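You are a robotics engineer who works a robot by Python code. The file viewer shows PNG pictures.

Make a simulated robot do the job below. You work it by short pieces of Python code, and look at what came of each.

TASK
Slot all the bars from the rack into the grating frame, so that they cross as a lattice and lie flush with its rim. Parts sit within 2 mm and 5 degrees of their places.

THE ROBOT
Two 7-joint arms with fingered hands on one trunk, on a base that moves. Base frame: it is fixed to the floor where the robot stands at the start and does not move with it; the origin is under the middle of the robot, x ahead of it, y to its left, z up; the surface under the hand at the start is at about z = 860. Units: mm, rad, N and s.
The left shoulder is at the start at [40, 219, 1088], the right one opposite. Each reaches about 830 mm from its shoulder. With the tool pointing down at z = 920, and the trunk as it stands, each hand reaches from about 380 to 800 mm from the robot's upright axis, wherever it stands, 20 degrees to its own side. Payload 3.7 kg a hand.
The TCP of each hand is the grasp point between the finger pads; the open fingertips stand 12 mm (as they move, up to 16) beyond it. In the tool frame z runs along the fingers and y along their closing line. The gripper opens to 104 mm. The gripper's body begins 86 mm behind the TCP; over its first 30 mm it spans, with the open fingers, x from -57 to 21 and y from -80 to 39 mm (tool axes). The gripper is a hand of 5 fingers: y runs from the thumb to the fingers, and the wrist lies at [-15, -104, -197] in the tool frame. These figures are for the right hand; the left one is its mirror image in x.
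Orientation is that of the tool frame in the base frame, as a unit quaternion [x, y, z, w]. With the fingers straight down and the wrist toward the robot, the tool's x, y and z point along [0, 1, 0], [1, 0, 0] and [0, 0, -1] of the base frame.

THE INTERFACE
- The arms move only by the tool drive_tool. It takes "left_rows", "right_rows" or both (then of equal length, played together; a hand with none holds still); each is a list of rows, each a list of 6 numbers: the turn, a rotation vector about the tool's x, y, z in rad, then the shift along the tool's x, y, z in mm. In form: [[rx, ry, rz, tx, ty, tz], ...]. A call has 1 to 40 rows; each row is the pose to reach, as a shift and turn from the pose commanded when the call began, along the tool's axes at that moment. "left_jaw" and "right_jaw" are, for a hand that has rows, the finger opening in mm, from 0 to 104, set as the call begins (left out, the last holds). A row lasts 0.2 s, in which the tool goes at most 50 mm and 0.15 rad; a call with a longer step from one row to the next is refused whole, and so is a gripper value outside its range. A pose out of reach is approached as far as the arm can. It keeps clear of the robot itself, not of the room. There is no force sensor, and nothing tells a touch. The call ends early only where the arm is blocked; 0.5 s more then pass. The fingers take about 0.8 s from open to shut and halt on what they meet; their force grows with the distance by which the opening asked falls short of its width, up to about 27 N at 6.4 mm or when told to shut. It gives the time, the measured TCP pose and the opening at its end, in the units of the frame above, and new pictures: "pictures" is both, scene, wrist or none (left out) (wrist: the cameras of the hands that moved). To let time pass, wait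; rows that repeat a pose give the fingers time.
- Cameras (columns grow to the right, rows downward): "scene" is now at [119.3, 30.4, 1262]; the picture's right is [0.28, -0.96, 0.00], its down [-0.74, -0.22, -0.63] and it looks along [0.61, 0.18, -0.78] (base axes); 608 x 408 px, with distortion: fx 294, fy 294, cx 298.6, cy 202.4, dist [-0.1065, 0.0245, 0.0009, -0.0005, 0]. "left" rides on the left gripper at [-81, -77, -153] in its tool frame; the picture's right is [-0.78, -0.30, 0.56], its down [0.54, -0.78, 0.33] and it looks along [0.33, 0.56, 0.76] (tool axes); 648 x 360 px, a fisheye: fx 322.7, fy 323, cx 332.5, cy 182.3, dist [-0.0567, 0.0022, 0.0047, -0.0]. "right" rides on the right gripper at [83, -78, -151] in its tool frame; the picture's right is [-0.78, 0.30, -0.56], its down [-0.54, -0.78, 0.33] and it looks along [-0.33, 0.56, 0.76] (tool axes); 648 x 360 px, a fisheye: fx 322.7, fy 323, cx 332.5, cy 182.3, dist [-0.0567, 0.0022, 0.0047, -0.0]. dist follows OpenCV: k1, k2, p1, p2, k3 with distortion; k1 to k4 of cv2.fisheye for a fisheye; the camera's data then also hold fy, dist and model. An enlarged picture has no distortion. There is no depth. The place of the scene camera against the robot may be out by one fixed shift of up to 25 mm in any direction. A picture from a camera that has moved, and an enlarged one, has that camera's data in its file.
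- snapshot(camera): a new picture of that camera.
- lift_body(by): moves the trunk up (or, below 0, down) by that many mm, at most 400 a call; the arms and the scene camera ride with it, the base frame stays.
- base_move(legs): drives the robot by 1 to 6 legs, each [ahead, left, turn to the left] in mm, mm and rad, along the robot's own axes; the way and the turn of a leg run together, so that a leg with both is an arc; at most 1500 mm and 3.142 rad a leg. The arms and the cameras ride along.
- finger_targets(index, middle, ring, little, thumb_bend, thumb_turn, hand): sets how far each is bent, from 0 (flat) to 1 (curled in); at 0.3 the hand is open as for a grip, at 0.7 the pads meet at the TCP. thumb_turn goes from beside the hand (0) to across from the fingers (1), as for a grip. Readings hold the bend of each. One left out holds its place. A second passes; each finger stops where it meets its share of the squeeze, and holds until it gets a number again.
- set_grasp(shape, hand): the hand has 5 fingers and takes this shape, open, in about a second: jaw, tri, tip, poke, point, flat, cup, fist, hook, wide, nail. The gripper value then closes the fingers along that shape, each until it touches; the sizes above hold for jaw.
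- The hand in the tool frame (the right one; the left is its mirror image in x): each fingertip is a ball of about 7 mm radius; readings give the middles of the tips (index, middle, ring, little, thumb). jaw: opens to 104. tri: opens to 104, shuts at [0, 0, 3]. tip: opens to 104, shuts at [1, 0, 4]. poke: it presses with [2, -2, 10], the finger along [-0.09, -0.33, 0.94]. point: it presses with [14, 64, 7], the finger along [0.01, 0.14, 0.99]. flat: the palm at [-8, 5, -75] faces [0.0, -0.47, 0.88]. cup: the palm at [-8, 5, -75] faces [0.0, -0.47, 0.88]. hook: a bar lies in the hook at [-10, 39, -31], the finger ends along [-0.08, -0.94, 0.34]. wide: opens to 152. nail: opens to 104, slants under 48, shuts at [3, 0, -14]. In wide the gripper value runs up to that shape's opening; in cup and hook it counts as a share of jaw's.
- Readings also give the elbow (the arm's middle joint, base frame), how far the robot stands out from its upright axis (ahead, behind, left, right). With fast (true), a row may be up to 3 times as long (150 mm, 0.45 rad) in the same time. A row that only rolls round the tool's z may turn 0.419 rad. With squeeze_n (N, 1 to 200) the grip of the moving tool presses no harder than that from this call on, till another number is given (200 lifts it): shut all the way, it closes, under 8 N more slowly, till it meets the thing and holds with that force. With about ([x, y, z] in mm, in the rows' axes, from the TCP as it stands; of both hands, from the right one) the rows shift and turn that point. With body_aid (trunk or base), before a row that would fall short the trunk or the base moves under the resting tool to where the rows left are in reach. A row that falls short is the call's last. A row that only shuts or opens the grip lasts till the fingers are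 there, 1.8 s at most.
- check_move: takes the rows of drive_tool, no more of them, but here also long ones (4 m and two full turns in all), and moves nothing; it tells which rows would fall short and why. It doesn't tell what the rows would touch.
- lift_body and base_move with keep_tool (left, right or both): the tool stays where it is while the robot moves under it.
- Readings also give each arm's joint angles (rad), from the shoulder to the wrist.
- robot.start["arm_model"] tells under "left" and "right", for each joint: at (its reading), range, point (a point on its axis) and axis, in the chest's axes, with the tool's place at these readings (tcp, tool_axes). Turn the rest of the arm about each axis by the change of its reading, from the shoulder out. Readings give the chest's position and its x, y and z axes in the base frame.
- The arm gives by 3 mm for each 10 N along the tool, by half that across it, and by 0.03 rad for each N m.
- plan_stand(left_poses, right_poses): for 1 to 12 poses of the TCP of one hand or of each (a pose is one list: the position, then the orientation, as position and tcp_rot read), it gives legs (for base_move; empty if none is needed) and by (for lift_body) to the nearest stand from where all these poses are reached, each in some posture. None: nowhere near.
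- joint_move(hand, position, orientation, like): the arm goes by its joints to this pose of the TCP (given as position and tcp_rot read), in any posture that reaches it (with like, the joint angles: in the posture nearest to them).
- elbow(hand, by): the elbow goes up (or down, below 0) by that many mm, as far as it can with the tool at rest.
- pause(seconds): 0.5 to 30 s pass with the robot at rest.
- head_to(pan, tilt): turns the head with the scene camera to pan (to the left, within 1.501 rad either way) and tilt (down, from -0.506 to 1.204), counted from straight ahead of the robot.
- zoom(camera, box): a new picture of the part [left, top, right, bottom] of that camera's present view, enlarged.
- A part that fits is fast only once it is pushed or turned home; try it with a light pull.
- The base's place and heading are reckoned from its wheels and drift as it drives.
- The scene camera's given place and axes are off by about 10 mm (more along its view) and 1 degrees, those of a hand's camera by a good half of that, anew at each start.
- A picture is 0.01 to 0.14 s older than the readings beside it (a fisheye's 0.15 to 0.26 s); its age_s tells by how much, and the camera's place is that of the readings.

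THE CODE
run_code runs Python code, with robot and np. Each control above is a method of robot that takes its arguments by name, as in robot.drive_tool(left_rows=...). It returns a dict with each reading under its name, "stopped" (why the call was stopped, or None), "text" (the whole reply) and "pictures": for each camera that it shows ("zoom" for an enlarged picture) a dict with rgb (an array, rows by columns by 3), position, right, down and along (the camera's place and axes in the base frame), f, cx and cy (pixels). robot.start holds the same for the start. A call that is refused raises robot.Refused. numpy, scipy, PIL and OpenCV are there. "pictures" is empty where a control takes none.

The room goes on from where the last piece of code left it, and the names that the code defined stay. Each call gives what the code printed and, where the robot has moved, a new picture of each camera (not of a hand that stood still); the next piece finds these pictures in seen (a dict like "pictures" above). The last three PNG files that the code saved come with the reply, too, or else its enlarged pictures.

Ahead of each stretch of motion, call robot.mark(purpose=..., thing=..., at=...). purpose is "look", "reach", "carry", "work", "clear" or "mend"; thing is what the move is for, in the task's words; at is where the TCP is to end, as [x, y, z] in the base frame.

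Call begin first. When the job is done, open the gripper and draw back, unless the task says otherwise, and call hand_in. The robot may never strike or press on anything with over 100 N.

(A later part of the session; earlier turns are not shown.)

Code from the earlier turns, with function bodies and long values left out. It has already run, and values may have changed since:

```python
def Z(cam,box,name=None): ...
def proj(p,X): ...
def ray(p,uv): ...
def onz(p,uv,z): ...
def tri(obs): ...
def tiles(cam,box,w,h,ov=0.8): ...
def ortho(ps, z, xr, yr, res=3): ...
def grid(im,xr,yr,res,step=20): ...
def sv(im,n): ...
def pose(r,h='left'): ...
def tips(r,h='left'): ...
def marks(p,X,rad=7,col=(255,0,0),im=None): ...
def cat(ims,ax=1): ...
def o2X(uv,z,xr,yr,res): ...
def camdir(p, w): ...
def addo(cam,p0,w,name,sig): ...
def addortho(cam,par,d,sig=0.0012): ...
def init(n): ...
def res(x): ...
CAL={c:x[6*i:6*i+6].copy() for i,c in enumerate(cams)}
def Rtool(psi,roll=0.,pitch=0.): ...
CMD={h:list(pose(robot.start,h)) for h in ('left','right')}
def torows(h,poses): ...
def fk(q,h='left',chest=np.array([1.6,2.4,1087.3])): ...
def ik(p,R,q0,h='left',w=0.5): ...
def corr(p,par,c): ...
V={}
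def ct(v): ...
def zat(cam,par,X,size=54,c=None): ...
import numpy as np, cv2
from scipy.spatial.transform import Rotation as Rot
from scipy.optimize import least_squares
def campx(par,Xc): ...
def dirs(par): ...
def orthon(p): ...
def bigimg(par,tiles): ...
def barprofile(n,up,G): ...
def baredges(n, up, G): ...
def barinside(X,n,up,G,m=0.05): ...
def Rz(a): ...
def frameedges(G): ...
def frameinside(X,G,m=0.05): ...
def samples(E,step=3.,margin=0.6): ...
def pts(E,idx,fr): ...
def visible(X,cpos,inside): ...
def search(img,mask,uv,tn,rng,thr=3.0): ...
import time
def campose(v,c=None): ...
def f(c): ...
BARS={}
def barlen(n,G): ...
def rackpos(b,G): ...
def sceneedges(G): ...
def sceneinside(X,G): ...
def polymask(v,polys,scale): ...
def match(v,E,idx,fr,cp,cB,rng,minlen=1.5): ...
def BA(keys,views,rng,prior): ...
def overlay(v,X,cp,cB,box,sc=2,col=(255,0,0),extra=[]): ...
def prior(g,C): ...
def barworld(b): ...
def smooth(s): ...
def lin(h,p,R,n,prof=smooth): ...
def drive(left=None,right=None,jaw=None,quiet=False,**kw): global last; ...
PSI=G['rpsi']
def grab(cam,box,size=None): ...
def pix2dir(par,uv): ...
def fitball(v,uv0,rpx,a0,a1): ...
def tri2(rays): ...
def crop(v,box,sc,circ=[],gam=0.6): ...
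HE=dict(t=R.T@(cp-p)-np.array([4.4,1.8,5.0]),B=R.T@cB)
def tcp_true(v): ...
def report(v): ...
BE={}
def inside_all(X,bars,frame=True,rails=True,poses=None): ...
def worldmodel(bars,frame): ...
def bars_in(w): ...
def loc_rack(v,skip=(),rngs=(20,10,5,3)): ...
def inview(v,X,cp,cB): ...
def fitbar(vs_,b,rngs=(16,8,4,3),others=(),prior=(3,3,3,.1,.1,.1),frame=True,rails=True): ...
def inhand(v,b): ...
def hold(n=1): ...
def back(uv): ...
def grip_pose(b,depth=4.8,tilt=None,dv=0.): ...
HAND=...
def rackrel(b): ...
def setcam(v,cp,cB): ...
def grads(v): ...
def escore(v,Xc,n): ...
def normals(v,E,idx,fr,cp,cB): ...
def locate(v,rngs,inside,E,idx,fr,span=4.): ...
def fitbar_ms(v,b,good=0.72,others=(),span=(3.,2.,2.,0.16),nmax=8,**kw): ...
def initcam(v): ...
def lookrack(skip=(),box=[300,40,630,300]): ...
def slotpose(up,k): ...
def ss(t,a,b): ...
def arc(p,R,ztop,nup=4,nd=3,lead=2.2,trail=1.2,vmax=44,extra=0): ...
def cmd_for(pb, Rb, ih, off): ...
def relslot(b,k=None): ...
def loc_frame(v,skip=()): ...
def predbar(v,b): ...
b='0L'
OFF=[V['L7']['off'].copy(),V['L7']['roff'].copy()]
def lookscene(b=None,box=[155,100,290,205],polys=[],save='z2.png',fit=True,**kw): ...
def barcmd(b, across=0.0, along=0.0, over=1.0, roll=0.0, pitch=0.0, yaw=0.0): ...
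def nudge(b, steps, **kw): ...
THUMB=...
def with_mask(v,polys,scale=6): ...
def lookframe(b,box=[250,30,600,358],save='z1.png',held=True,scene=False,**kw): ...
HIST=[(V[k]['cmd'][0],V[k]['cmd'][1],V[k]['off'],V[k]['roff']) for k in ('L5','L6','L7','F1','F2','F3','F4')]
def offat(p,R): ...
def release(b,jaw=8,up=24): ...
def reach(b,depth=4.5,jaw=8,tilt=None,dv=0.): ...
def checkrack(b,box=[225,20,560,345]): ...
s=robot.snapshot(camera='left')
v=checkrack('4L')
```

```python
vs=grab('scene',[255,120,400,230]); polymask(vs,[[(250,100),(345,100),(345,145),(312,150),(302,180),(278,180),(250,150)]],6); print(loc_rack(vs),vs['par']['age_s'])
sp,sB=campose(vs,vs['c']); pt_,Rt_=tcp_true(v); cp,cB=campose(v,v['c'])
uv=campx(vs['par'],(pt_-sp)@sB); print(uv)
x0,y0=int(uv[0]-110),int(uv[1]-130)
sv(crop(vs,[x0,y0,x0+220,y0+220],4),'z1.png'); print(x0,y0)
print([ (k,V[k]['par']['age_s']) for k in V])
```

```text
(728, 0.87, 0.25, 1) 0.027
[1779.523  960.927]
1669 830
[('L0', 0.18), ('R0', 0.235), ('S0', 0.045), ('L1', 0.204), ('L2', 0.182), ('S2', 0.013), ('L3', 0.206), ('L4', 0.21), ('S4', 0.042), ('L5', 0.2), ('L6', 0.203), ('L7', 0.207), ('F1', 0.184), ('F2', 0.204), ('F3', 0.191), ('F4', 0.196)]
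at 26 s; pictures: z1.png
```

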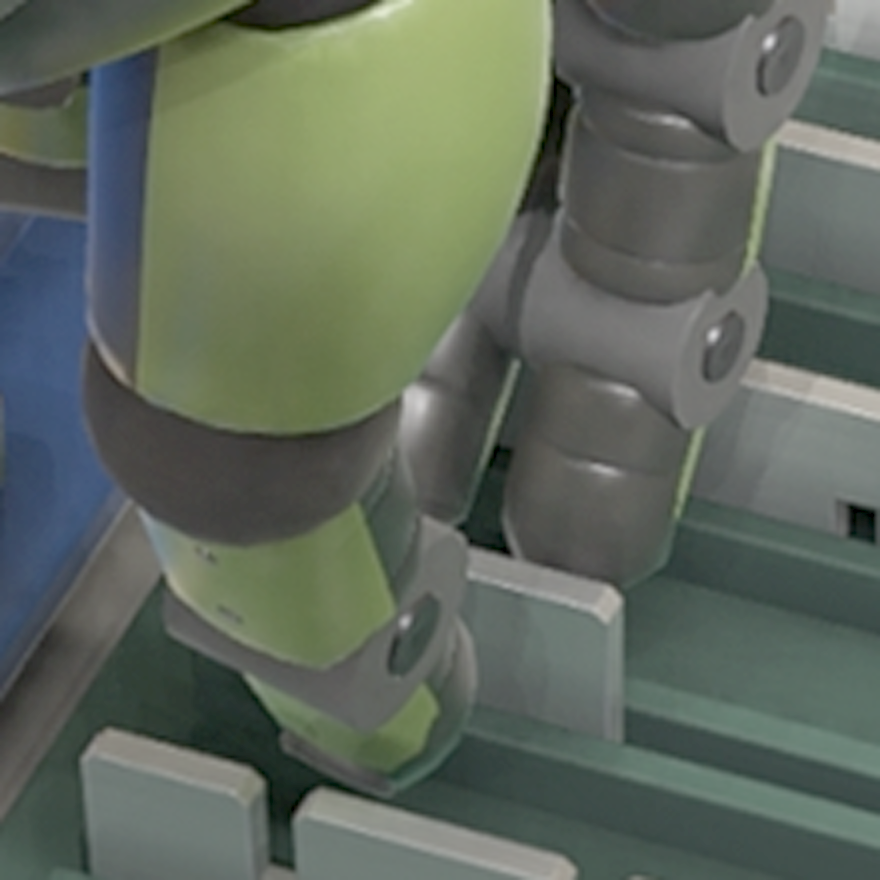

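```python
for hp,sp_,xk in [((1985,1187.5),(724,347),-16.8),((2010,1654),(414,634),-8.9)]:
    d=Rt_.T@cB@pix2dir(v['par'],hp)[0]; o=HE['t']; Xt=o+d*(xk-o[0])/d[0]; Xw=pt_+Rt_@Xt
    ds=sB@pix2dir(vs['par'],np.array([x0,y0])+(np.array(sp_)+.5)/4-.5)[0]
    s=least_squares(lambda z:np.cross(Xw+[0,0,z[0]]-sp,ds),[0.]); print(Xt,'dz',s.x,np.linalg.norm(s.fun))
```

```text
[-16.8    18.102 -10.851] dz [-2.4] 0.1129107873044933
[ -8.9   -23.747 -18.486] dz [-2.613] 0.16832863839374196
at 26 s; pictures: none, as the robot has not moved
```

```python
HIST[-1][2][2]-=2.5; OFF[0][2]-=2.5
for i,dz in ((0,-.6),(3,-2.4),(4,-.9),(5,-.5)): HIST[i][2][2]+=dz
def tail(path,fr=0.08):
    # split off a small last step so that the arm has settled when the picture is made
    (p1,R1),(p0,R0)=path[-1],(path[-2] if len(path)>1 else CMD['left'])
    rv=Rot.from_matrix(R1.T@R0).as_rotvec()
    return path[:-1]+[(p1+(p0-p1)*fr,R1@Rot.from_rotvec(rv*fr).as_matrix()),(p1,R1)]
def ihprint(b):
    ih=BARS[b]['ih']; print('in hand',ih[0].round(2),'pitch,roll,yaw',Rot.from_matrix(np.array([[0,1,0],[1,0,0],[0,0,-1.]])@ih[1]).as_rotvec().round(4))
def close(b,k,box=[225,20,560,345]):
    B=BARS[b]; B['k']=k; r=drive(hold(1),jaw=0)
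    v=grab('left',box,110); v['mask0']=v['mask']; polymask(v,[HAND],6); initcam(v)
    print('loc',loc_rack(v,[b]),end=' '); report(v)
    if v['q']>0.6: OFF[0]=v['off'].copy(); OFF[1]=v['roff'].copy(); HIST[-1]=(v['cmd'][0],v['cmd'][1],v['off'],v['roff'])
    w=with_mask(v,[THUMB]); print('bar',fitbar_ms(w,b,others=[o for o in bars_in('rack') if o!=b and BARS[o]['row'] in (B['row'],B['row']-1)]),end=' '); rackrel(b)
    B['ih']=inhand(v,b); ihprint(b); B['where']='hand'
    cp,cB=campose(v,v['c']); sv(overlay(v,w['XB'],cp,cB,[1750,1100,2450,1750],0.9),'z2.png'); return v
def carry(b,across=0.,over=4.,extra=0):
    B=BARS[b]; ps,Rs=slotpose(B['up'],B['k']); OFF[:]=offat(ps,Rs@B['ih'][1].T)
    p,R=barcmd(b,across,0,over)
    path=tail(arc(p,R,p[2]+12,nup=5,nd=3,lead=2.8,trail=0.6,extra=extra))
    c=robot.check_move(left_rows=torows('left',path))['text']; assert c.startswith('every row'),c
    robot.mark(purpose='carry',thing=('top' if B['up'] else 'bottom')+'-notched bar to its slot in the frame',at=list(map(float,p)))
    r=drive(path); return lookframe(b)
b='4L'; v=close(b,4)
```

```text
t 28.0 cmd [510.811 177.945 886.711] read-cmd [-0.311 -0.245  2.089] rot [-0.001 -0.001 -0.002] gap 0.4 tips [[-8.4, 6.5, 3.6], [9.6, 6.1, 4.3], [0.0, -7.9, 1.6]] chest [1.7, -1.1, 1095.6]
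loc (629, 0.9, 0.39, 1) true [509.793 178.813 886.943] true-cmd [-1.018  0.868  0.232] rot [-0.002 -0.002 -0.001] read-cmd [-0.311 -0.245  2.089]
bar ((24, 18, 0.12, 0.71), 7) bar vs its rack place [-0.663  0.996  0.909] [-0.014 -0.025  0.032]
in hand [ 2.14 -0.94 -0.21] pitch,roll,yaw [-0.014  0.061  0.033]
at 28 s; pictures: scene, left, z2.png
```

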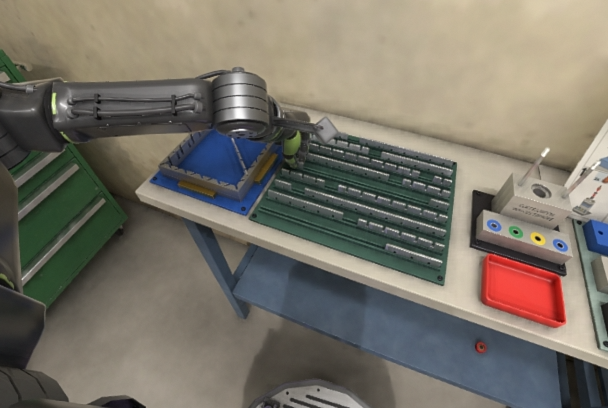

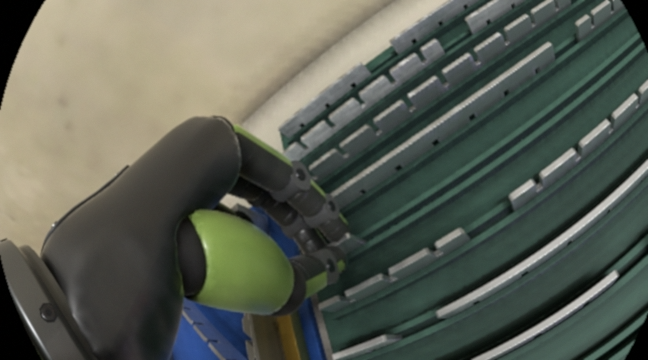

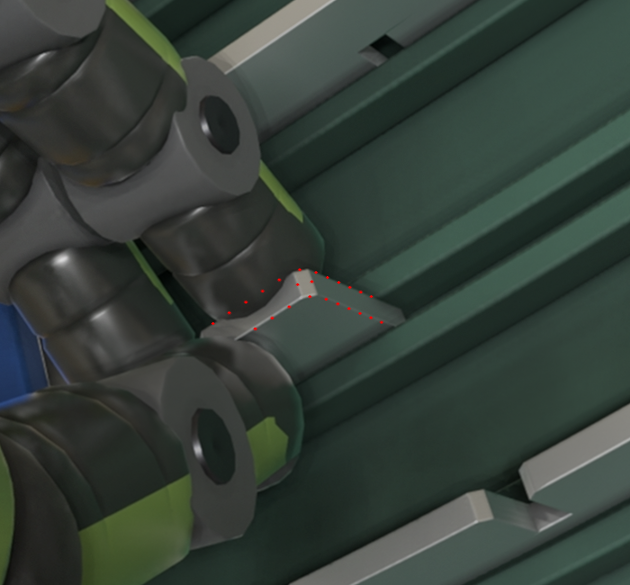

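```python
SPH=np.array([(x,y,z,r) for x in (-8.4,9) for y,z,r in ((6.8,4,7.2),(9,-1,7.5),(11,-6,8),(13,-11,10),(19,-24,10),(24,-38,12),(27,-58,14))]+[(0,-8.5,2,8.2),(0,-11,-3,8.5),(0,-13,-8,9.5),(0,-18,-18,12),(0,-28,-32,13),(0,-36,-50,20),(0,-38,-75,26),(15,0,-95,50),(15,-50,-140,55),(15,-100,-195,60),(-81,-77,-153,30)],float)
def handmask(vs,p,R,grow=1.5):
    cp,cB=campose(vs,vs['c']); m=np.zeros(vs['mask'].shape,np.uint8)
    for s in SPH:
        Xc=(p+R@s[:3]-cp)@cB; uv=campx(vs['par'],Xc); cv2.circle(m,(int(uv[0]),int(uv[1])),int((s[3]+grow)*6*294/Xc[2]),1,-1)
    vs['mask']=vs['mask0']&(m==0); vs.pop('gx',None)
def sceneview(b,p,R,box=[152,100,292,208]):
    vs=grab('scene',box); vs['mask0']=vs['mask']; handmask(vs,p,R); o=loc_frame(vs,[b]); print('scene loc',o,end=' ')
    if vs['q']>0.6: CAL['scene']=vs['c'].copy()
    return vs
def joint(b,v,save='z3.png'):
    p,R=tcp_true(v); vs=sceneview(b,p,R); B=BARS[b]; others=[o for o in bars_in('frame') if o!=b]
    # bar points hidden by the fingers are dropped by a ray test
    global inside_all
    base=inside_all; C=SPH[:,:3]@R.T+p; sp,sB=campose(vs,vs['c'])
    w=dict(vs); w.pop('gx',None); m=np.zeros(vs['mask'].shape,np.uint8); pb,Rb=B['pose']
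    E,i,f=BE[B['n'],B['up']]; X=pts(E,i,f)@Rb.T+pb; d=sp-X; d/=np.linalg.norm(d,axis=1)[:,None]
    t=((C[None]-X[:,None])*d[:,None]).sum(2); q=np.linalg.norm(X[:,None]+d[:,None]*np.clip(t,0,None)[...,None]-C[None],axis=2); hid=(q<SPH[:,3]+0.5).any(1)
    for u in campx(vs['par'],(X[~hid]-sp)@sB): cv2.circle(m,(int(u[0]),int(u[1])),6,1,-1)
    w['mask']=vs['mask0']&(m>0)
    # slide along the wrist camera's ray, which that camera alone cannot fix
    cp,cB=campose(v,v['c']); ry=pb-cp; ry/=np.linalg.norm(ry); best=None
    for s in (0,-1.5,1.5,-3,3):
        B['pose']=(pb+s*ry,Rb); o=fitbar([v['w'],w],b,rngs=(5,3,2.5),others=others)
        if best is None or o[-1]>best[0][-1]+0.01: best=(o,B['pose'],w['XB'])
        if o[-1]>0.85: break
    B['pose']=best[1]; print('joint',best[0][1:]); v['rel']=relslot(b)
    if B['where']=='hand': B['ih']=inhand(v,b); ihprint(b)
    uv=campx(vs['par'],(np.concatenate([best[2],[p]])-sp)@sB); lo=uv.min(0)-70; hi=uv.max(0)+70
    if save: sv(overlay(vs,best[2],sp,sB,[lo[0],lo[1],hi[0],hi[1]],min(4,700/max(hi-lo))),save)
    return vs
v=carry(b,across=0.3,over=3.5); vs=joint(b,v)
```

```text
t 31.1 cmd [566.094 243.215 920.82 ] read-cmd [0.106 0.585 0.38 ] rot [-0.003  0.004  0.004] gap 0.4 tips [[-8.4, 6.5, 3.6], [9.9, 4.6, 4.5], [1.0, -7.6, 1.7]] chest [1.6, -0.7, 1095.6]
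loc (561, 0.83, 0.44, 1) true [565.421 245.39  921.315] true-cmd [-0.673  2.175  0.495] rot [-0.004  0.005  0.004] read-cmd [0.106 0.585 0.38 ]
bar ((36, 32, 0.14, 0.86), 0)
4L slot 4 bottom ends (across,along,over rim) [1.2  1.39 3.22] [0.28 1.37 3.44] pitch,roll,yaw [0.007 0.035 0.029]
in hand [ 3.125 -0.343  2.038] [-0.007  0.095  0.057]
scene loc (1383, 0.94, 0.25, 1) joint (79, 66, 0.22, 0.62)
4L slot 4 bottom ends (across,along,over rim) [-0.44  0.01  6.56] [-1.58 -0.02  7.09] pitch,roll,yaw [0.016 0.023 0.036]
in hand [ 1.54 -2.09 -1.59] pitch,roll,yaw [0.003 0.082 0.064]
at 31 s; pictures: scene, left, z1.png, z3.png
```

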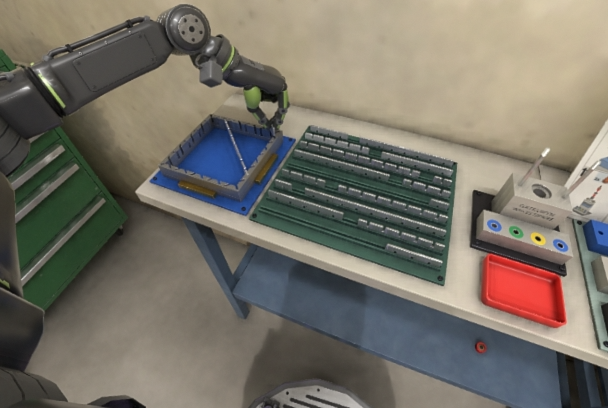

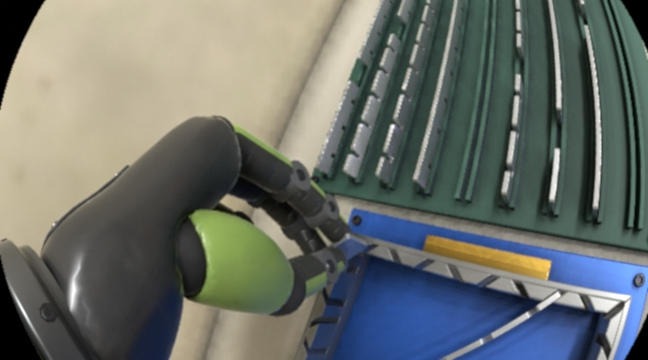

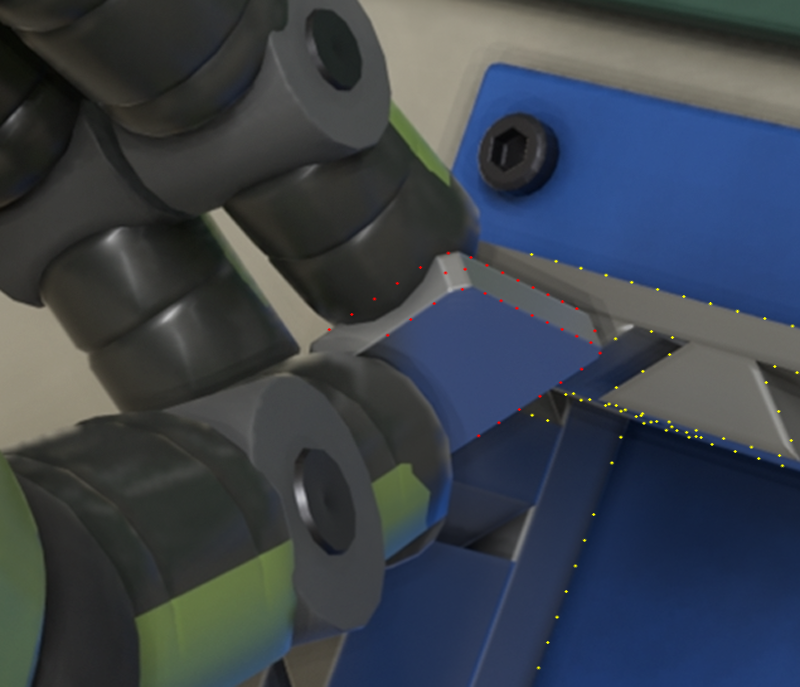

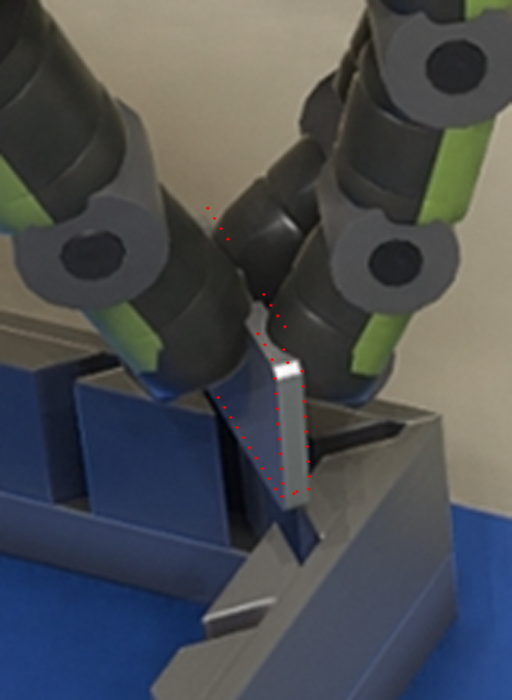

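```python
def scenebar(b,vs,p,R):
    B=BARS[b]; C=SPH[:,:3]@R.T+p; sp,sB=campose(vs,vs['c'])
    w=dict(vs); w.pop('gx',None); m=np.zeros(vs['mask'].shape,np.uint8); pb,Rb=B['pose']
    E,i,f=BE[B['n'],B['up']]; Xl=pts(E,i,f); X=Xl@Rb.T+pb; d=sp-X; d/=np.linalg.norm(d,axis=1)[:,None]
    t=((C[None]-X[:,None])*d[:,None]).sum(2); q=np.linalg.norm(X[:,None]+d[:,None]*np.clip(t,0,None)[...,None]-C[None],axis=2); hid=(q<SPH[:,3]+0.3).any(1)
    return ~hid
def fit2(b,views,keeps,rngs,p0,R0,prior,others=()):
    B=BARS[b]; E,idx0,fr0=BE[B['n'],B['up']]; ps,Rs=B['pose']
    x=np.concatenate([R0.T@(ps-p0),Rot.from_matrix(R0.T@Rs).as_rotvec()])
    def P(x): return p0+R0@x[:3],R0@Rot.from_rotvec(x[3:]).as_matrix()
    p,R=P(x); vis=[]
    for v,kp in zip(views,keeps):
        cp,cB=campose(v,v['c']); X=pts(E,idx0,fr0)@R.T+p; ok=inview(v,X,cp,cB)&kp
        ok[ok]=visible(X[ok],cp,lambda Y:inside_all(Y,[b]+list(others),True,False,{b:(p,R)})); vis.append(ok)
    for rng in rngs:
        p,R=P(x); M=[]
        for v,ok in zip(views,vis):
            cp,cB=campose(v,v['c']); i2,f2,m,n=match(v,E@R.T+p,idx0[ok],fr0[ok],cp,cB,rng*(0.6 if v['cam']=='scene' else 1)); M.append((v,cp,cB,pts(E,i2,f2),m,n))
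        sg=max(rng/4,0.8)
        def errs(x):
            p,R=P(x); return [((campx(v['par'],(X@R.T+p-cp)@cB)-m)*n).sum(1)*(1.5 if v['cam']=='scene' else 0.7) for v,cp,cB,X,m,n in M]
        def f(x):
            e=np.concatenate(errs(x)); return np.concatenate([np.sign(e)*np.sqrt(np.log1p((e/sg)**2)),x/np.array(prior)])
        x=least_squares(f,x,x_scale=[1,1,1,.01,.01,.01],max_nfev=15).x
    B['pose']=P(x); p,R=B['pose']; sc=[float(np.exp(-0.5*(e/0.8)**2).sum()/max(ok.sum(),1)) for e,ok in zip(errs(x),vis)]
    return sc,[pts(E,idx0[ok],fr0[ok])@R.T+p for ok in vis]
def joint(b,v,save='z3.png',vs=None):
    p,R=tcp_true(v); B=BARS[b]; others=[o for o in bars_in('frame') if o!=b]
    if vs is None: vs=sceneview(b,p,R)
    sp,sB=campose(vs,vs['c']); cp,cB=campose(v,v['c']); w=dict(vs); w['mask']=vs['mask0']
    E,i,f=BE[B['n'],B['up']]; Xl=pts(E,i,f); held=B['where']=='hand'
    pinch=(Xl[:,2]>-1.2)&(np.abs(np.abs(Xl[:,1])-9.5)<5)&(Xl[:,0]>0)&held
    pb,Rb=B['pose']; ry=pb-cp; ry/=np.linalg.norm(ry); res=[]
    for s in ((0,-1,1,-2,2,-3,3,-4,4) if B['n']==1 else (0,-1,1) if B['n']==3 else (0,)):
        B['pose']=(pb+s*ry,Rb); kp=scenebar(b,vs,p,R)&~pinch
        sc,X=fit2(b,[v['w'],w],[~pinch,kp],(6,6,4,4,3,3),pb,Rb,(3,3,3,.05,.1,.05),others); res.append((sum(sc),sc,B['pose'],X,s))
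    res.sort(key=lambda r:-r[0]); best=res[0]; B['pose']=best[2]; print('joint',np.round(best[1],2),[(r[4],round(r[0],2)) for r in res[:4]]); v['rel']=relslot(b)
    if held: B['ih']=inhand(v,b); ihprint(b)
    ims=[]
    for u,X,c0,c1 in ((v,best[3][0],cp,cB),(vs,best[3][1],sp,sB)):
        uv=campx(u['par'],(np.concatenate([X,[p]])-c0)@c1); m=120 if u is v else 45; lo=uv.min(0)-m; hi=uv.max(0)+m
        ims.append(overlay(u,X,c0,c1,[lo[0],lo[1],hi[0],hi[1]],min(4,620/max(hi-lo))))
    if save: sv(cat(ims),save)
    return vs
vs=joint(b,v,vs=vs)
```

```text
joint [0.94 0.45] [(-3, 1.39), (-1, 1.39), (-4, 1.39), (-2, 1.39)]
4L slot 4 bottom ends (across,along,over rim) [-0.4   0.03  6.54] [-1.65  0.    7.08] pitch,roll,yaw [0.017 0.021 0.039]
in hand [ 1.55 -2.14 -1.58] pitch,roll,yaw [0.004 0.08  0.068]
at 31 s; pictures: z3.png
```

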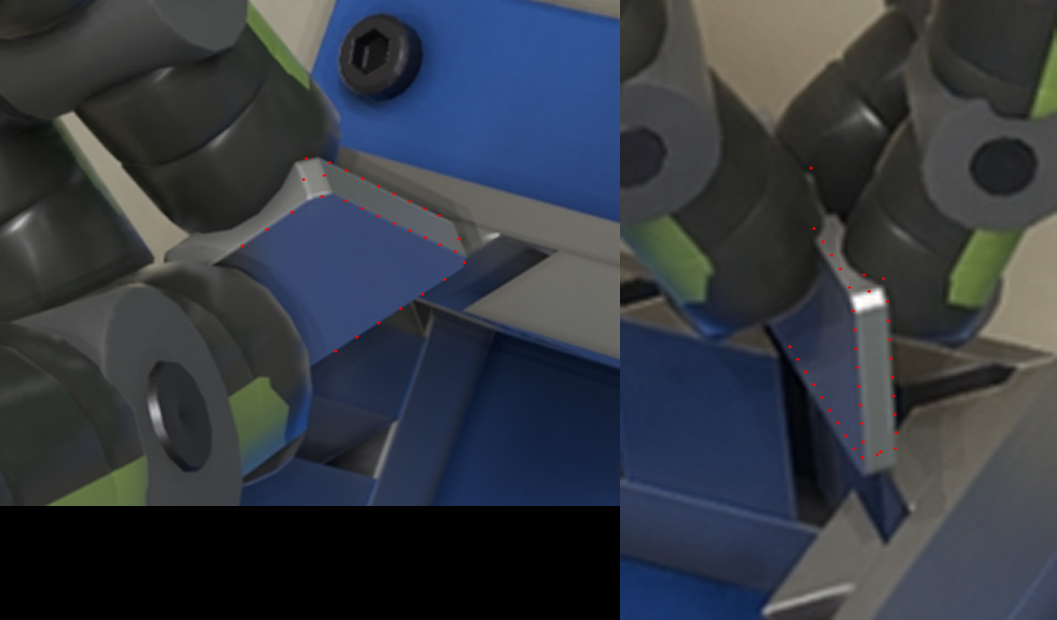

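```python
def joint(b,v,save='z3.png',vs=None,dzs=(0,-0.4,-0.8,-1.2,-1.6,0.4)):
    p,R=tcp_true(v); B=BARS[b]; others=[o for o in bars_in('frame') if o!=b]
    if vs is None: vs=sceneview(b,p,R)
    sp,sB=campose(vs,vs['c']); cp,cB=campose(v,v['c'])
    E,i,f=BE[B['n'],B['up']]; Xl=pts(E,i,f); held=B['where']=='hand'
    pinch=(Xl[:,2]>-1.2)&(np.abs(np.abs(Xl[:,1])-9.5)<5)&(Xl[:,0]>0)&held
    pb,Rb=B['pose']; ry=pb-cp; ry/=np.linalg.norm(ry); res=[]
    for dz in (dzs if held else (0,)):
      w=dict(vs); w['mask']=vs['mask0']; setcam(w,sp-[0,0,dz],sB)
      for s in ((0,-1.5,1.5,-3,3) if B['n']==1 else (0,-1,1) if B['n']==3 else (0,)):
        B['pose']=(pb+s*ry,Rb); kp=scenebar(b,w,p,R)&~pinch
        sc,X=fit2(b,[v['w'],w],[~pinch,kp],(6,5,4,3,3),pb,Rb,(3,3,3,.05,.1,.05),others); res.append((sum(sc)-0.02*abs(dz),sc,B['pose'],X,s,dz))
    res.sort(key=lambda r:-r[0]); best=res[0]; B['pose']=best[2]; dz=best[5]; print('joint',np.round(best[1],2),'lag',dz,[(r[4],r[5],round(r[0],2)) for r in res[:4]])
    if held:
        B['ih']=inhand(v,b); ihprint(b); B['pose']=(best[2][0]+[0,0,dz],best[2][1]); OFF[0]=v['off']+[0,0,dz]; HIST[-1]=(v['cmd'][0],v['cmd'][1],OFF[0].copy(),v['roff'])
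    v['rel']=relslot(b); ims=[]
    for u,X,c0,c1 in ((v,best[3][0],cp,cB),(vs,best[3][1],sp-[0,0,dz],sB)):
        uv=campx(u['par'],(np.concatenate([X,[p]])-c0)@c1); m=120 if u is v else 45; lo=uv.min(0)-m; hi=uv.max(0)+m
        ims.append(overlay(u,X,c0,c1,[lo[0],lo[1],hi[0],hi[1]],min(4,620/max(hi-lo))))
    if save: sv(cat(ims),save)
    return vs
def tail(path):
    (p1,R1),(p0,R0)=path[-1],(path[-2] if len(path)>1 else CMD['left']); rv=Rot.from_matrix(R1.T@R0).as_rotvec()
    return path[:-1]+[(p1+(p0-p1)*fr,R1@Rot.from_rotvec(rv*fr).as_matrix()) for fr in (0.15,0.02,0)]
t0=time.time(); vs=joint(b,v,vs=vs); print(time.time()-t0)
```

```text
joint [0.9  0.83] lag -1.6 [(1.5, -1.6, 1.7), (-3, -1.6, 1.69), (-1.5, -1.6, 1.69), (0, -1.6, 1.69)]
in hand [ 1.57 -2.02 -1.45] pitch,roll,yaw [0.002 0.086 0.062]
4L slot 4 bottom ends (across,along,over rim) [-0.46  0.02  4.83] [-1.54 -0.    5.34] pitch,roll,yaw [0.016 0.026 0.034]
7.286312818527222
at 31 s; pictures: z3.png
```

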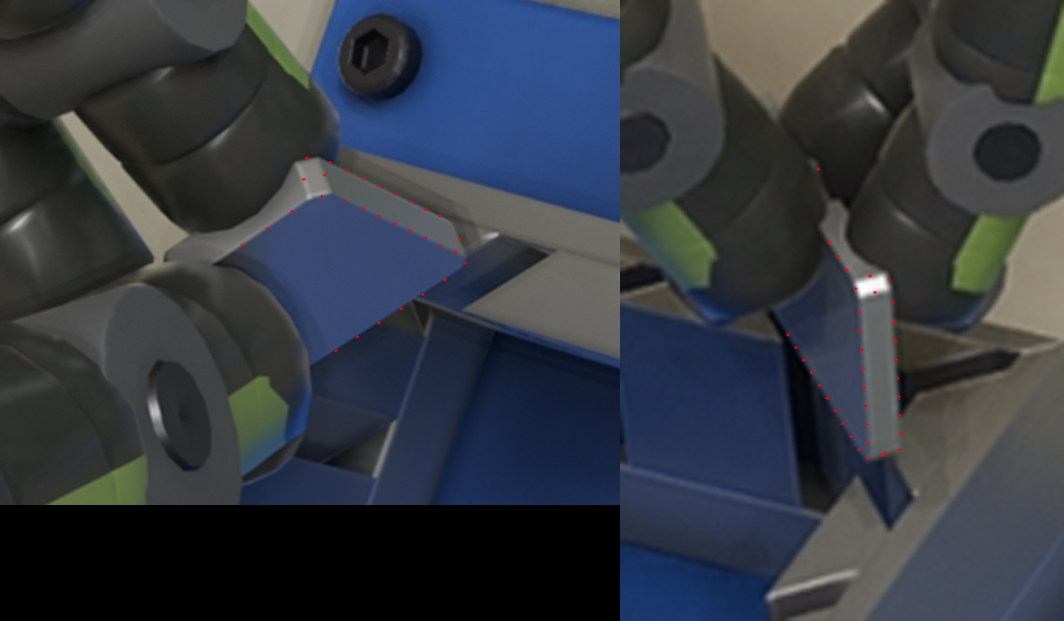

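```python
def enter(b,sgn=None,depth=3.2,a0=0.8,a1=-0.7):
    B=BARS[b]; sgn=(1 if B['k']>0 else -1) if sgn is None else sgn
    pl=[(a0,2.2),(a0,0.2),(0.5*(a0+a1)+0.1,-0.8),(a1,-1.6),(a1*0.7,-2.4),(-0.15,-depth+0.1),(-0.1,-depth),(-0.1,-depth)]
    return drive([barcmd(b,sgn*a,0,o) for a,o in pl])
r=enter(b); v=lookframe(b,save=None,span=(1.5,1,1,0.08)); vs=joint(b,v,dzs=(0,-0.4,0.4))
```

```text
t 32.7 cmd [566.473 243.069 912.623] read-cmd [-1.473  0.131 -0.123] rot [0.001 0.001 0.004] gap 0.0 tips [[-6.8, 6.2, 4.6], [9.9, 4.6, 4.5], [0.5, -8.0, 2.6]] chest [2.5, -0.1, 1101.7]
loc (525, 0.87, 0.26, 1) true [564.97  245.382 911.546] true-cmd [-1.503  2.313 -1.077] rot [-0.     0.004  0.003] read-cmd [-1.473  0.131 -0.123]
bar ((30, 26, 0.19, 0.8), 0)
4L slot 4 bottom ends (across,along,over rim) [-0.85 -0.09 -3.22] [-1.02 -0.1  -2.77] pitch,roll,yaw [ 0.014 -0.     0.005]
in hand [ 1.742 -2.232 -1.628] [0.014 0.083 0.068]
scene loc (1320, 0.95, 0.26, 1) joint [0.88 0.88] lag 0 [(3, 0, 1.76), (1.5, 0, 1.74), (0, 0, 1.71), (3, 0.4, 1.7)]
in hand [ 2.8  -1.13  0.71] pitch,roll,yaw [0.005 0.093 0.067]
4L slot 4 bottom ends (across,along,over rim) [ 0.28  0.72 -5.32] [ 0.17  0.72 -5.14] pitch,roll,yaw [0.005 0.01  0.003]
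at 33 s; pictures: scene, left, z3.png
```

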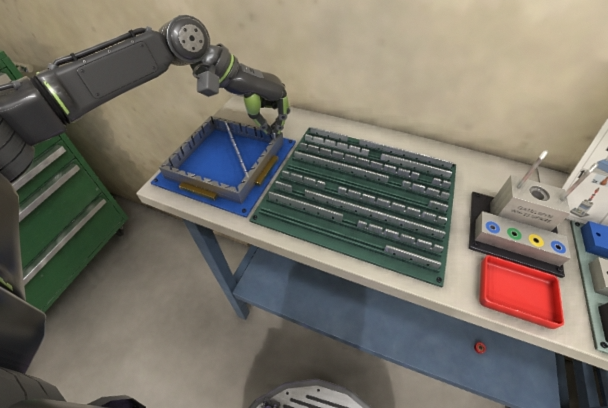

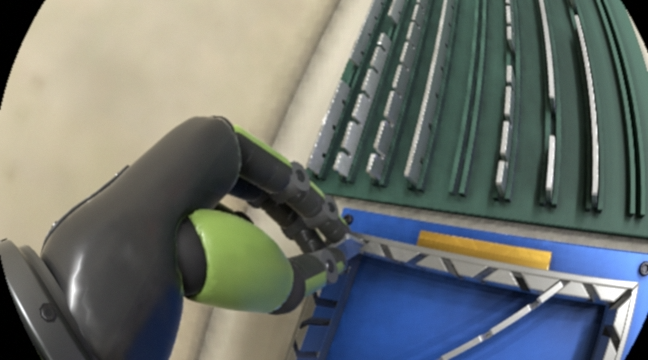

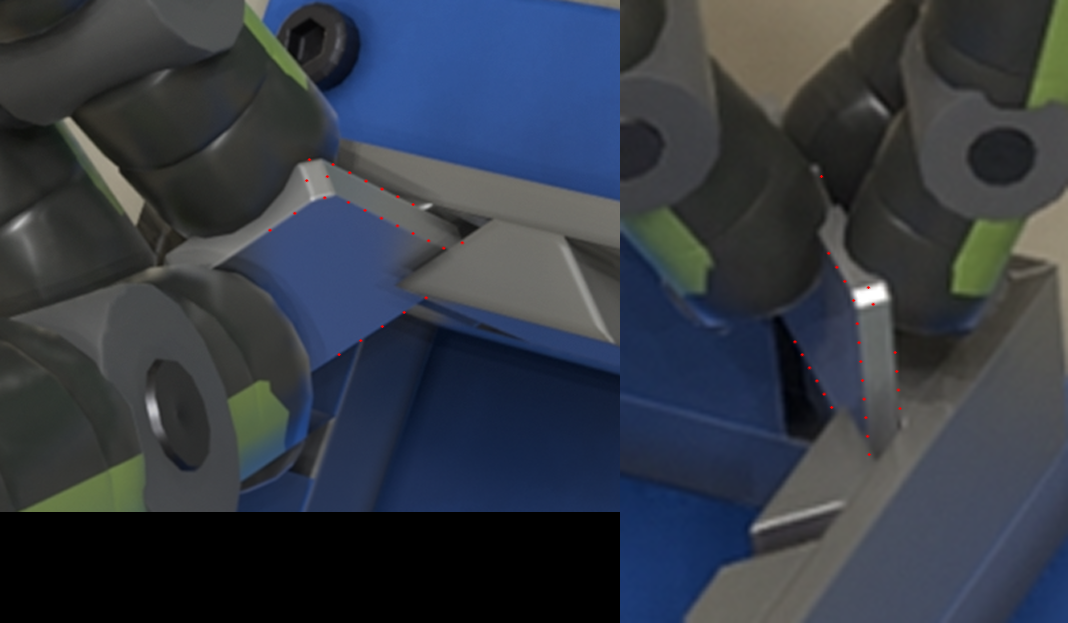

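```python
r=drive(nudge(b,[(0,0,-1.5),(0,0,-3.0)]))
def release(b,jaw=8,up=24):
    p0,R0=CMD['left']; robot.mark(purpose='clear',thing='bar in the frame',at=list(map(float,p0+[0,0,up])))
    r=drive(hold(1)+lin('left',p0+[0,0,up],R0,3),jaw=jaw); BARS[b]['where']='frame'; return r
def seated(b,save='z1.png',deep=(0,)):
    # after letting go: fit the bar near its seat in both cameras
    B=BARS[b]; v=grab('left',[250,30,600,358],105); v['mask0']=v['mask']; polymask(v,[HAND],6); initcam(v)
    cp,cB=campose(v,v['c']); setcam(v,cp-[0,0,2.5],cB)
    print('loc',loc_frame(v,[b]),end=' '); v['w']=v; others=[o for o in bars_in('frame') if o!=b]
    p,R=tcp_true(v); vs=sceneview(b,p+[0,0,2.5],R); ps,Rs=slotpose(B['up'],B['k']); E,i,f=BE[B['n'],B['up']]; kp=np.ones(len(i),bool); res=[]
    for dz in deep:
        B['pose']=(ps+[0,0,dz],Rs); sc,X=fit2(b,[v,vs],[kp,kp],(9,6,4,3,3),ps+[0,0,dz],Rs,(.5,.7,3,.05,.04,.01),others); res.append((sum(sc),sc,B['pose'],X,dz))
    res.sort(key=lambda r:-r[0]); best=res[0]; B['pose']=best[2]; print('fit',np.round(best[1],2),[len(x) for x in best[3]],[(r[4],round(r[0],2)) for r in res[:4]]); relslot(b)
    ims=[]; Xa=E.reshape(-1,3)@Rs.T+ps
    for u,X in ((v,best[3][0]),(vs,best[3][1])):
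        c0,c1=campose(u,u['c']); uv=campx(u['par'],((Xa if u is vs or len(X)<5 else X)-c0)@c1); m=120 if u is v else 45; lo=uv.min(0)-m; hi=uv.max(0)+m
        ims.append(overlay(u,X,c0,c1,[lo[0],lo[1],hi[0],hi[1]],min(4,620/max(hi-lo))))
    sv(cat(ims),save); return v,vs
release(b,up=18); v,vs=seated(b,deep=(0,3,6,9,12))
```

```text
t 33.4 cmd [566.473 243.069 909.623] read-cmd [ 0.127 -0.569  0.277] rot [0.001 0.001 0.004] gap 0.0 tips [[-6.8, 6.2, 4.6], [9.9, 4.6, 4.5], [0.5, -8.0, 2.6]] chest [2.3, -0.0, 1101.7]
t 35.5 cmd [566.473 243.069 927.623] read-cmd [0.027 0.131 0.377] rot [0.001 0.001 0.004] gap 7.6 tips [[-9.9, 9.3, 4.3], [8.6, 10.9, 4.8], [0.7, -11.8, 3.0]] chest [2.6, -0.1, 1101.7]
loc (584, 0.86, 0.34, 1) scene loc (1397, 0.94, 0.26, 1) fit [0.87 0.75] [42, 44] [(0, 1.62), (3, 1.13), (6, 0.56), (12, 0.52)]
4L slot 4 bottom ends (across,along,over rim) [ -0.35  -0.1  -19.74] [ -0.26  -0.1  -19.7 ] pitch,roll,yaw [ 0.001  0.001 -0.003]
at 35 s; pictures: scene, left, z1.png
```

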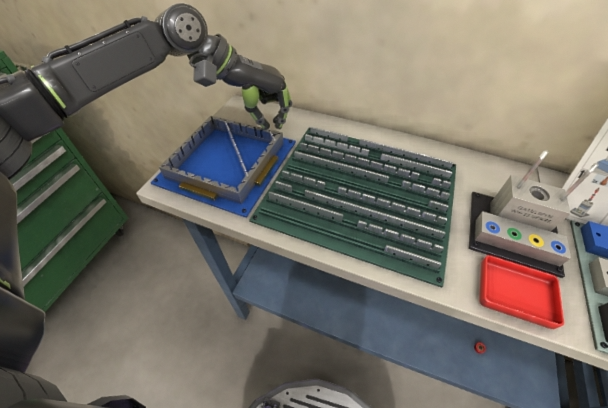

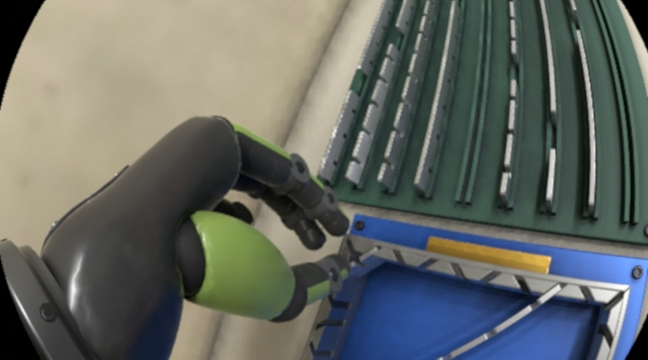

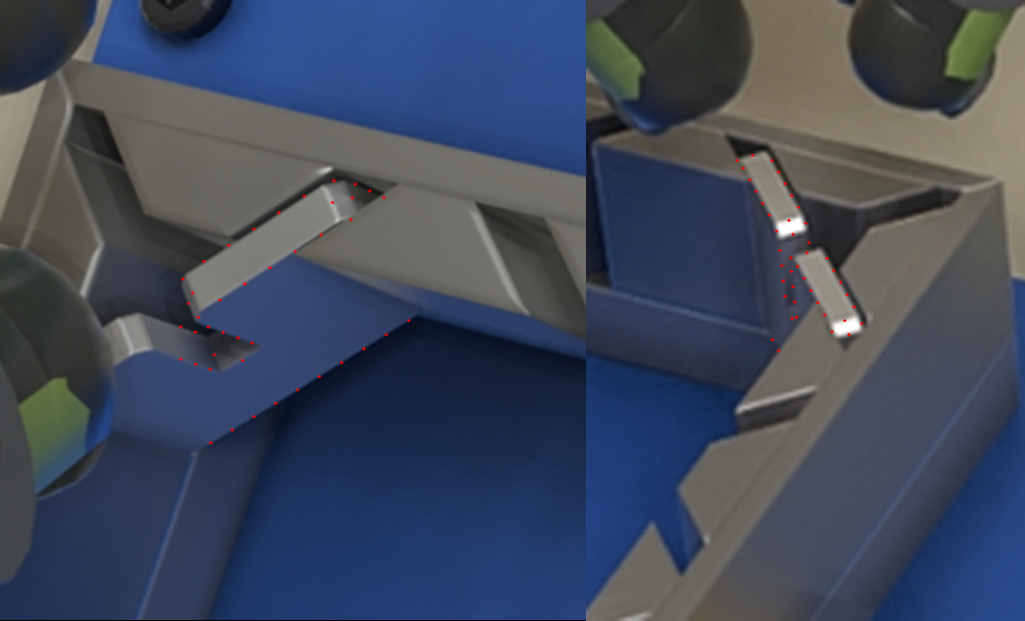

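```python
def checkrack(b,box=[225,20,560,345],lag=2.0):
    tg,Rg=BARS[b]['tg']
    v=grab('left',box,110); v['mask0']=v['mask']; polymask(v,[HAND],6); initcam(v); cp,cB=campose(v,v['c']); setcam(v,cp+[0,0,lag],cB)
    E,i,f=worldmodel(bars_in('rack'),False)
    print('loc',locate(v,None,lambda Y:inside_all(Y,bars_in('rack')),E,i,f),end=' '); report(v)
    if v['q']>0.6: OFF[0]=v['off']-[0,0,lag]; OFF[1]=v['roff'].copy()
    HIST.append((v['cmd'][0],v['cmd'][1],OFF[0].copy(),OFF[1].copy()))
    v['err']=Rz(PSI).T@(tcp_true(v)[0]-tg)-[0,0,lag]; print('grip error (across,along,up)',v['err'].round(2))
    sv(crop(v,[1650,1100,2450,1800],0.8),'z2.png'); return v
def pick(b,k,depth=4.5,**kw):
    v=reach(b,depth=depth,**kw); e=v['err']-[0.5,0,0]
    assert v['q']>0.6,'not located'
    if abs(e[0])>1.3 or abs(e[1])>2.0 or abs(e[2])>1.5:
        print('correcting',e); drive(lin('left',CMD['left'][0]-Rz(PSI)@e,CMD['left'][1],2))
    v=close(b,k); B=BARS[b]
    assert B['q']>0.5 and abs(B['ih'][0][2]+1)<3.5,'check grip'
    return v
b='3L'; v=pick(b,3)
v=carry(b,across=0.5,over=3.5); vs=joint(b,v,dzs=(0,-0.4,-0.8))
```

```text
t 38.4 cmd [479.011 155.78  885.203] read-cmd [-0.811  0.12   0.197] rot [-0.     0.002 -0.002] gap 7.6 tips [[-9.9, 9.3, 4.3], [8.6, 10.9, 4.8], [0.7, -11.8, 3.0]] chest [2.3, -0.5, 1101.6]
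loc (684, 0.83, 0.42, 1) true [478.708 157.174 886.645] true-cmd [-0.304  1.394  1.442] rot [ 0.001  0.001 -0.002] read-cmd [-0.811  0.12   0.197]
grip error (across,along,up) [ 1.   -0.03 -0.41]
t 39.5 cmd [479.011 155.78  885.203] read-cmd [-0.811  0.12   0.397] rot [-0.     0.002 -0.002] gap 0.7 tips [[-7.5, 5.7, 4.3], [9.2, 5.9, 4.1], [0.1, -7.4, 2.3]] chest [2.3, -0.6, 1101.6]
loc (641, 0.84, 0.41, 1) true [478.191 158.174 884.898] true-cmd [-0.82   2.394 -0.306] rot [ 0.    -0.    -0.001] read-cmd [-0.811  0.12   0.397]
bar ((73, 61, 0.24, 0.77), 0) bar vs its rack place [-0.576 -0.017  0.872] [ 0.008  0.029 -0.004]
in hand [-0.92 -0.5  -2.19] pitch,roll,yaw [ 0.005  0.111 -0.003]
t 42.9 cmd [552.239 265.385 918.75 ] read-cmd [-0.639  0.415  0.65 ] rot [ 0.002  0.002 -0.002] gap 0.0 tips [[-8.1, 4.3, 4.6], [7.9, 5.7, 3.7], [1.0, -7.2, 2.1]] chest [1.9, 0.3, 1097.0]
loc (608, 0.92, 0.4, 1) true [551.54  267.844 918.983] true-cmd [-0.698  2.459  0.233] rot [ 0.001  0.    -0.001] read-cmd [-0.639  0.415  0.65 ]
bar ((97, 87, 0.25, 0.88), 0)
3L slot 3 bottom ends (across,along,over rim) [-3.55  2.44  4.05] [3.31 2.15 4.32] pitch,roll,yaw [ 0.005  0.038 -0.082]
in hand [ 0.833 -0.618 -1.254] [-0.001  0.147 -0.082]
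scene loc (1267, 0.94, 0.26, 1) joint [0.6  0.57] lag -0.8 [(-1, -0.8, 1.15), (0, -0.8, 1.15), (-1, -0.4, 1.11), (-1, 0, 1.06)]
in hand [-0.18 -1.79 -3.64] pitch,roll,yaw [-0.024  0.138 -0.091]
3L slot 3 bottom ends (across,along,over rim) [-5.25  1.02  6.41] [2.48 0.65 4.84] pitch,roll,yaw [-0.017  0.029 -0.092]
at 43 s; pictures: scene, left, z2.png, z1.png, z3.png
```

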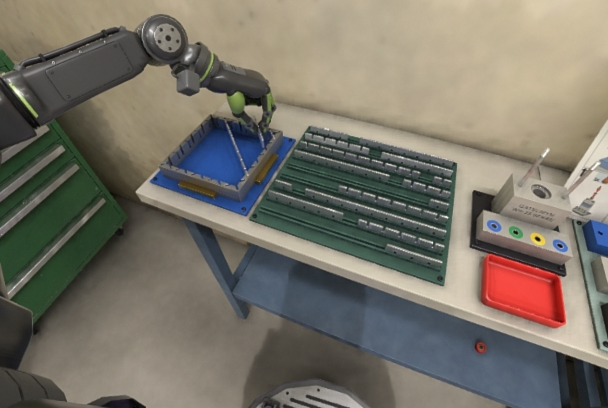

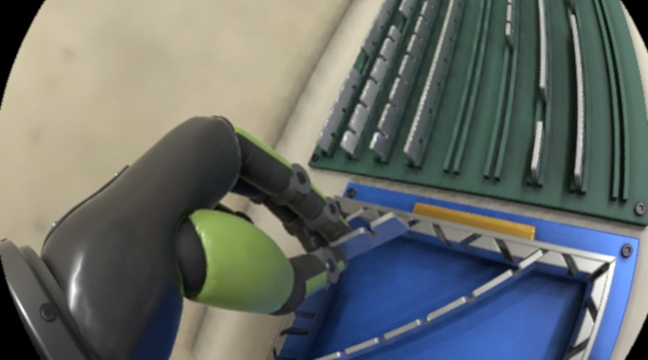

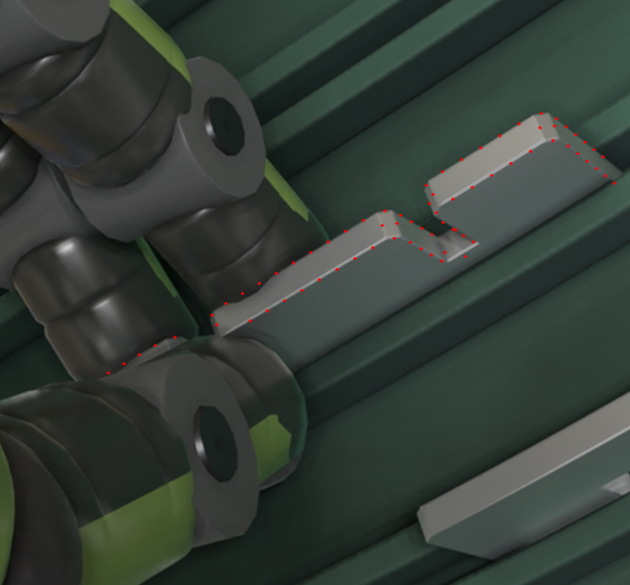

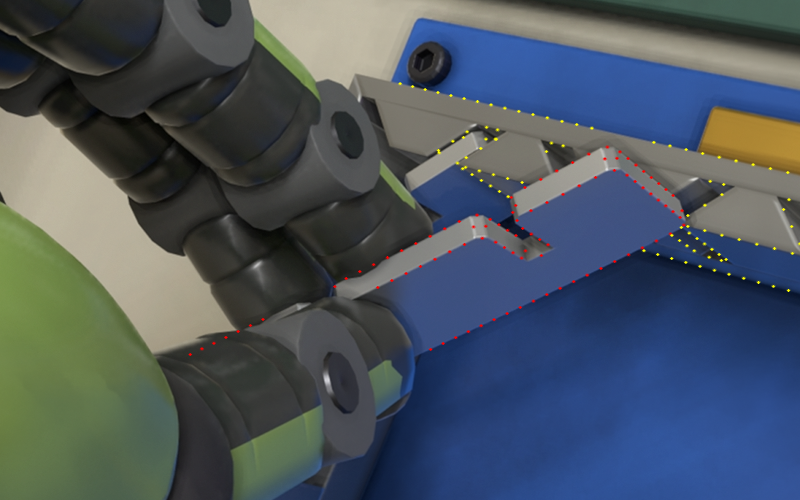

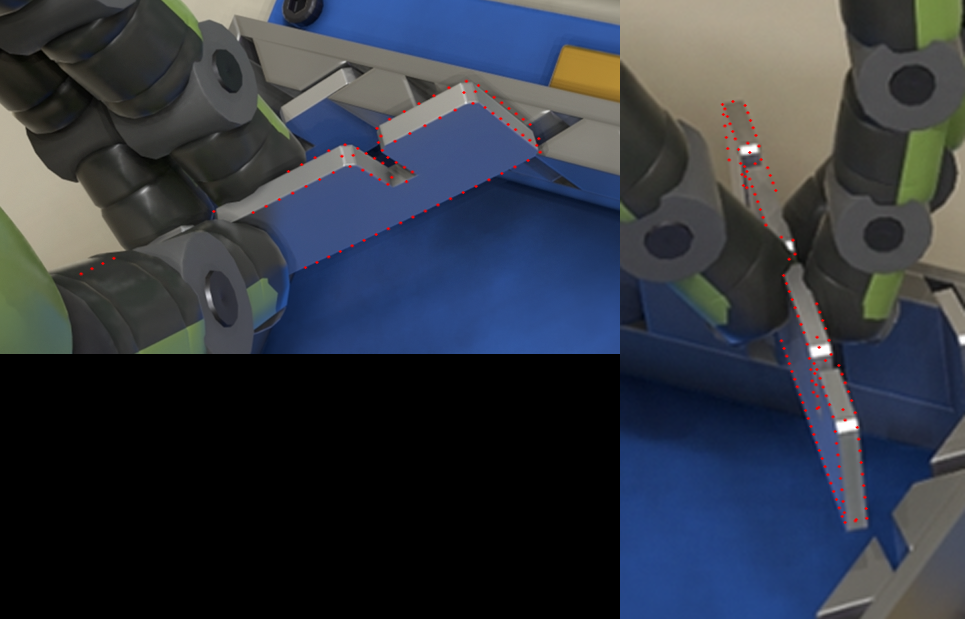

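```python
print(v['par']['age_s'],vs['par']['age_s'])
B=BARS[b]; E,i,f=BE[3,True]; kp=np.ones(len(i),bool); p,R=tcp_true(v); p0,R0=B['pose']
for s in (-2,0,2):
    cp,cB=campose(v,v['c']); ry=(p0-cp)/np.linalg.norm(p0-cp)
    B['pose']=(p0+ry*s,R0); print(fit2(b,[v['w']],[kp],(9,6,4,3,3),p0,R0,(5,5,5,.1,.1,.1))[0]); relslot(b)
pw=B['pose']
w=dict(vs); w['mask']=vs['mask0']
for s in (0,-1.,1.):
    B['pose']=(pw[0]+pw[1]@[s,0,0],pw[1]); k2_=scenebar(b,w,p,R); sc,X=fit2(b,[w],[k2_],(9,6,4,3,3),pw[0],pw[1],(5,5,5,.1,.1,.1)); print('scene',sc); relslot(b)
    sp,sB=campose(vs,vs['c']); ry=(pw[0]-sp)/np.linalg.norm(pw[0]-sp); d=B['pose'][0]-pw[0]; print('diff across ray',pw[1].T@(d-ry*(d@ry)),'ray',pw[1].T@ry)
B['pose']=pw
Xw=pts(E,i,f)@pw[1].T+pw[0]; ok=visible(Xw,sp,lambda Y:inside_all(Y,[b]))
uv=campx(vs['par'],(Xw-sp)@sB); lo=uv.min(0)-30; hi=uv.max(0)+30
sv(overlay(vs,Xw[ok],sp,sB,[lo[0],lo[1],hi[0],hi[1]],4),'z1.png')
```

```text
0.204 0.036
[0.8906576533608747]
3L slot 3 bottom ends (across,along,over rim) [-3.59  2.42  4.13] [3.22 2.14 4.49] pitch,roll,yaw [ 0.006  0.038 -0.081]
[0.8908388420861575]
3L slot 3 bottom ends (across,along,over rim) [-3.59  2.42  4.13] [3.22 2.14 4.49] pitch,roll,yaw [ 0.006  0.038 -0.081]
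[0.8905963689366242]
3L slot 3 bottom ends (across,along,over rim) [-3.59  2.42  4.13] [3.22 2.14 4.49] pitch,roll,yaw [ 0.006  0.038 -0.081]
scene [0.7508423179632754]
3L slot 3 bottom ends (across,along,over rim) [-4.75  3.39  2.85] [2.77 3.05 3.51] pitch,roll,yaw [ 0.01   0.036 -0.089]
diff across ray [-1.011 -0.182 -0.467] ray [ 0.125  0.803 -0.583]
scene [0.7601608103150758]
3L slot 3 bottom ends (across,along,over rim) [-4.71  3.53  2.74] [2.77 3.2  3.43] pitch,roll,yaw [ 0.01   0.036 -0.089]
diff across ray [-1.032 -0.177 -0.464] ray [ 0.125  0.803 -0.583]
scene [0.3104058557042678]
3L slot 3 bottom ends (across,along,over rim) [-0.61  5.1   1.77] [6.35 4.71 5.89] pitch,roll,yaw [ 0.049 -0.001 -0.083]
diff across ray [1.852 0.295 0.801] ray [ 0.125  0.803 -0.583]
at 43 s; pictures: z1.png
```

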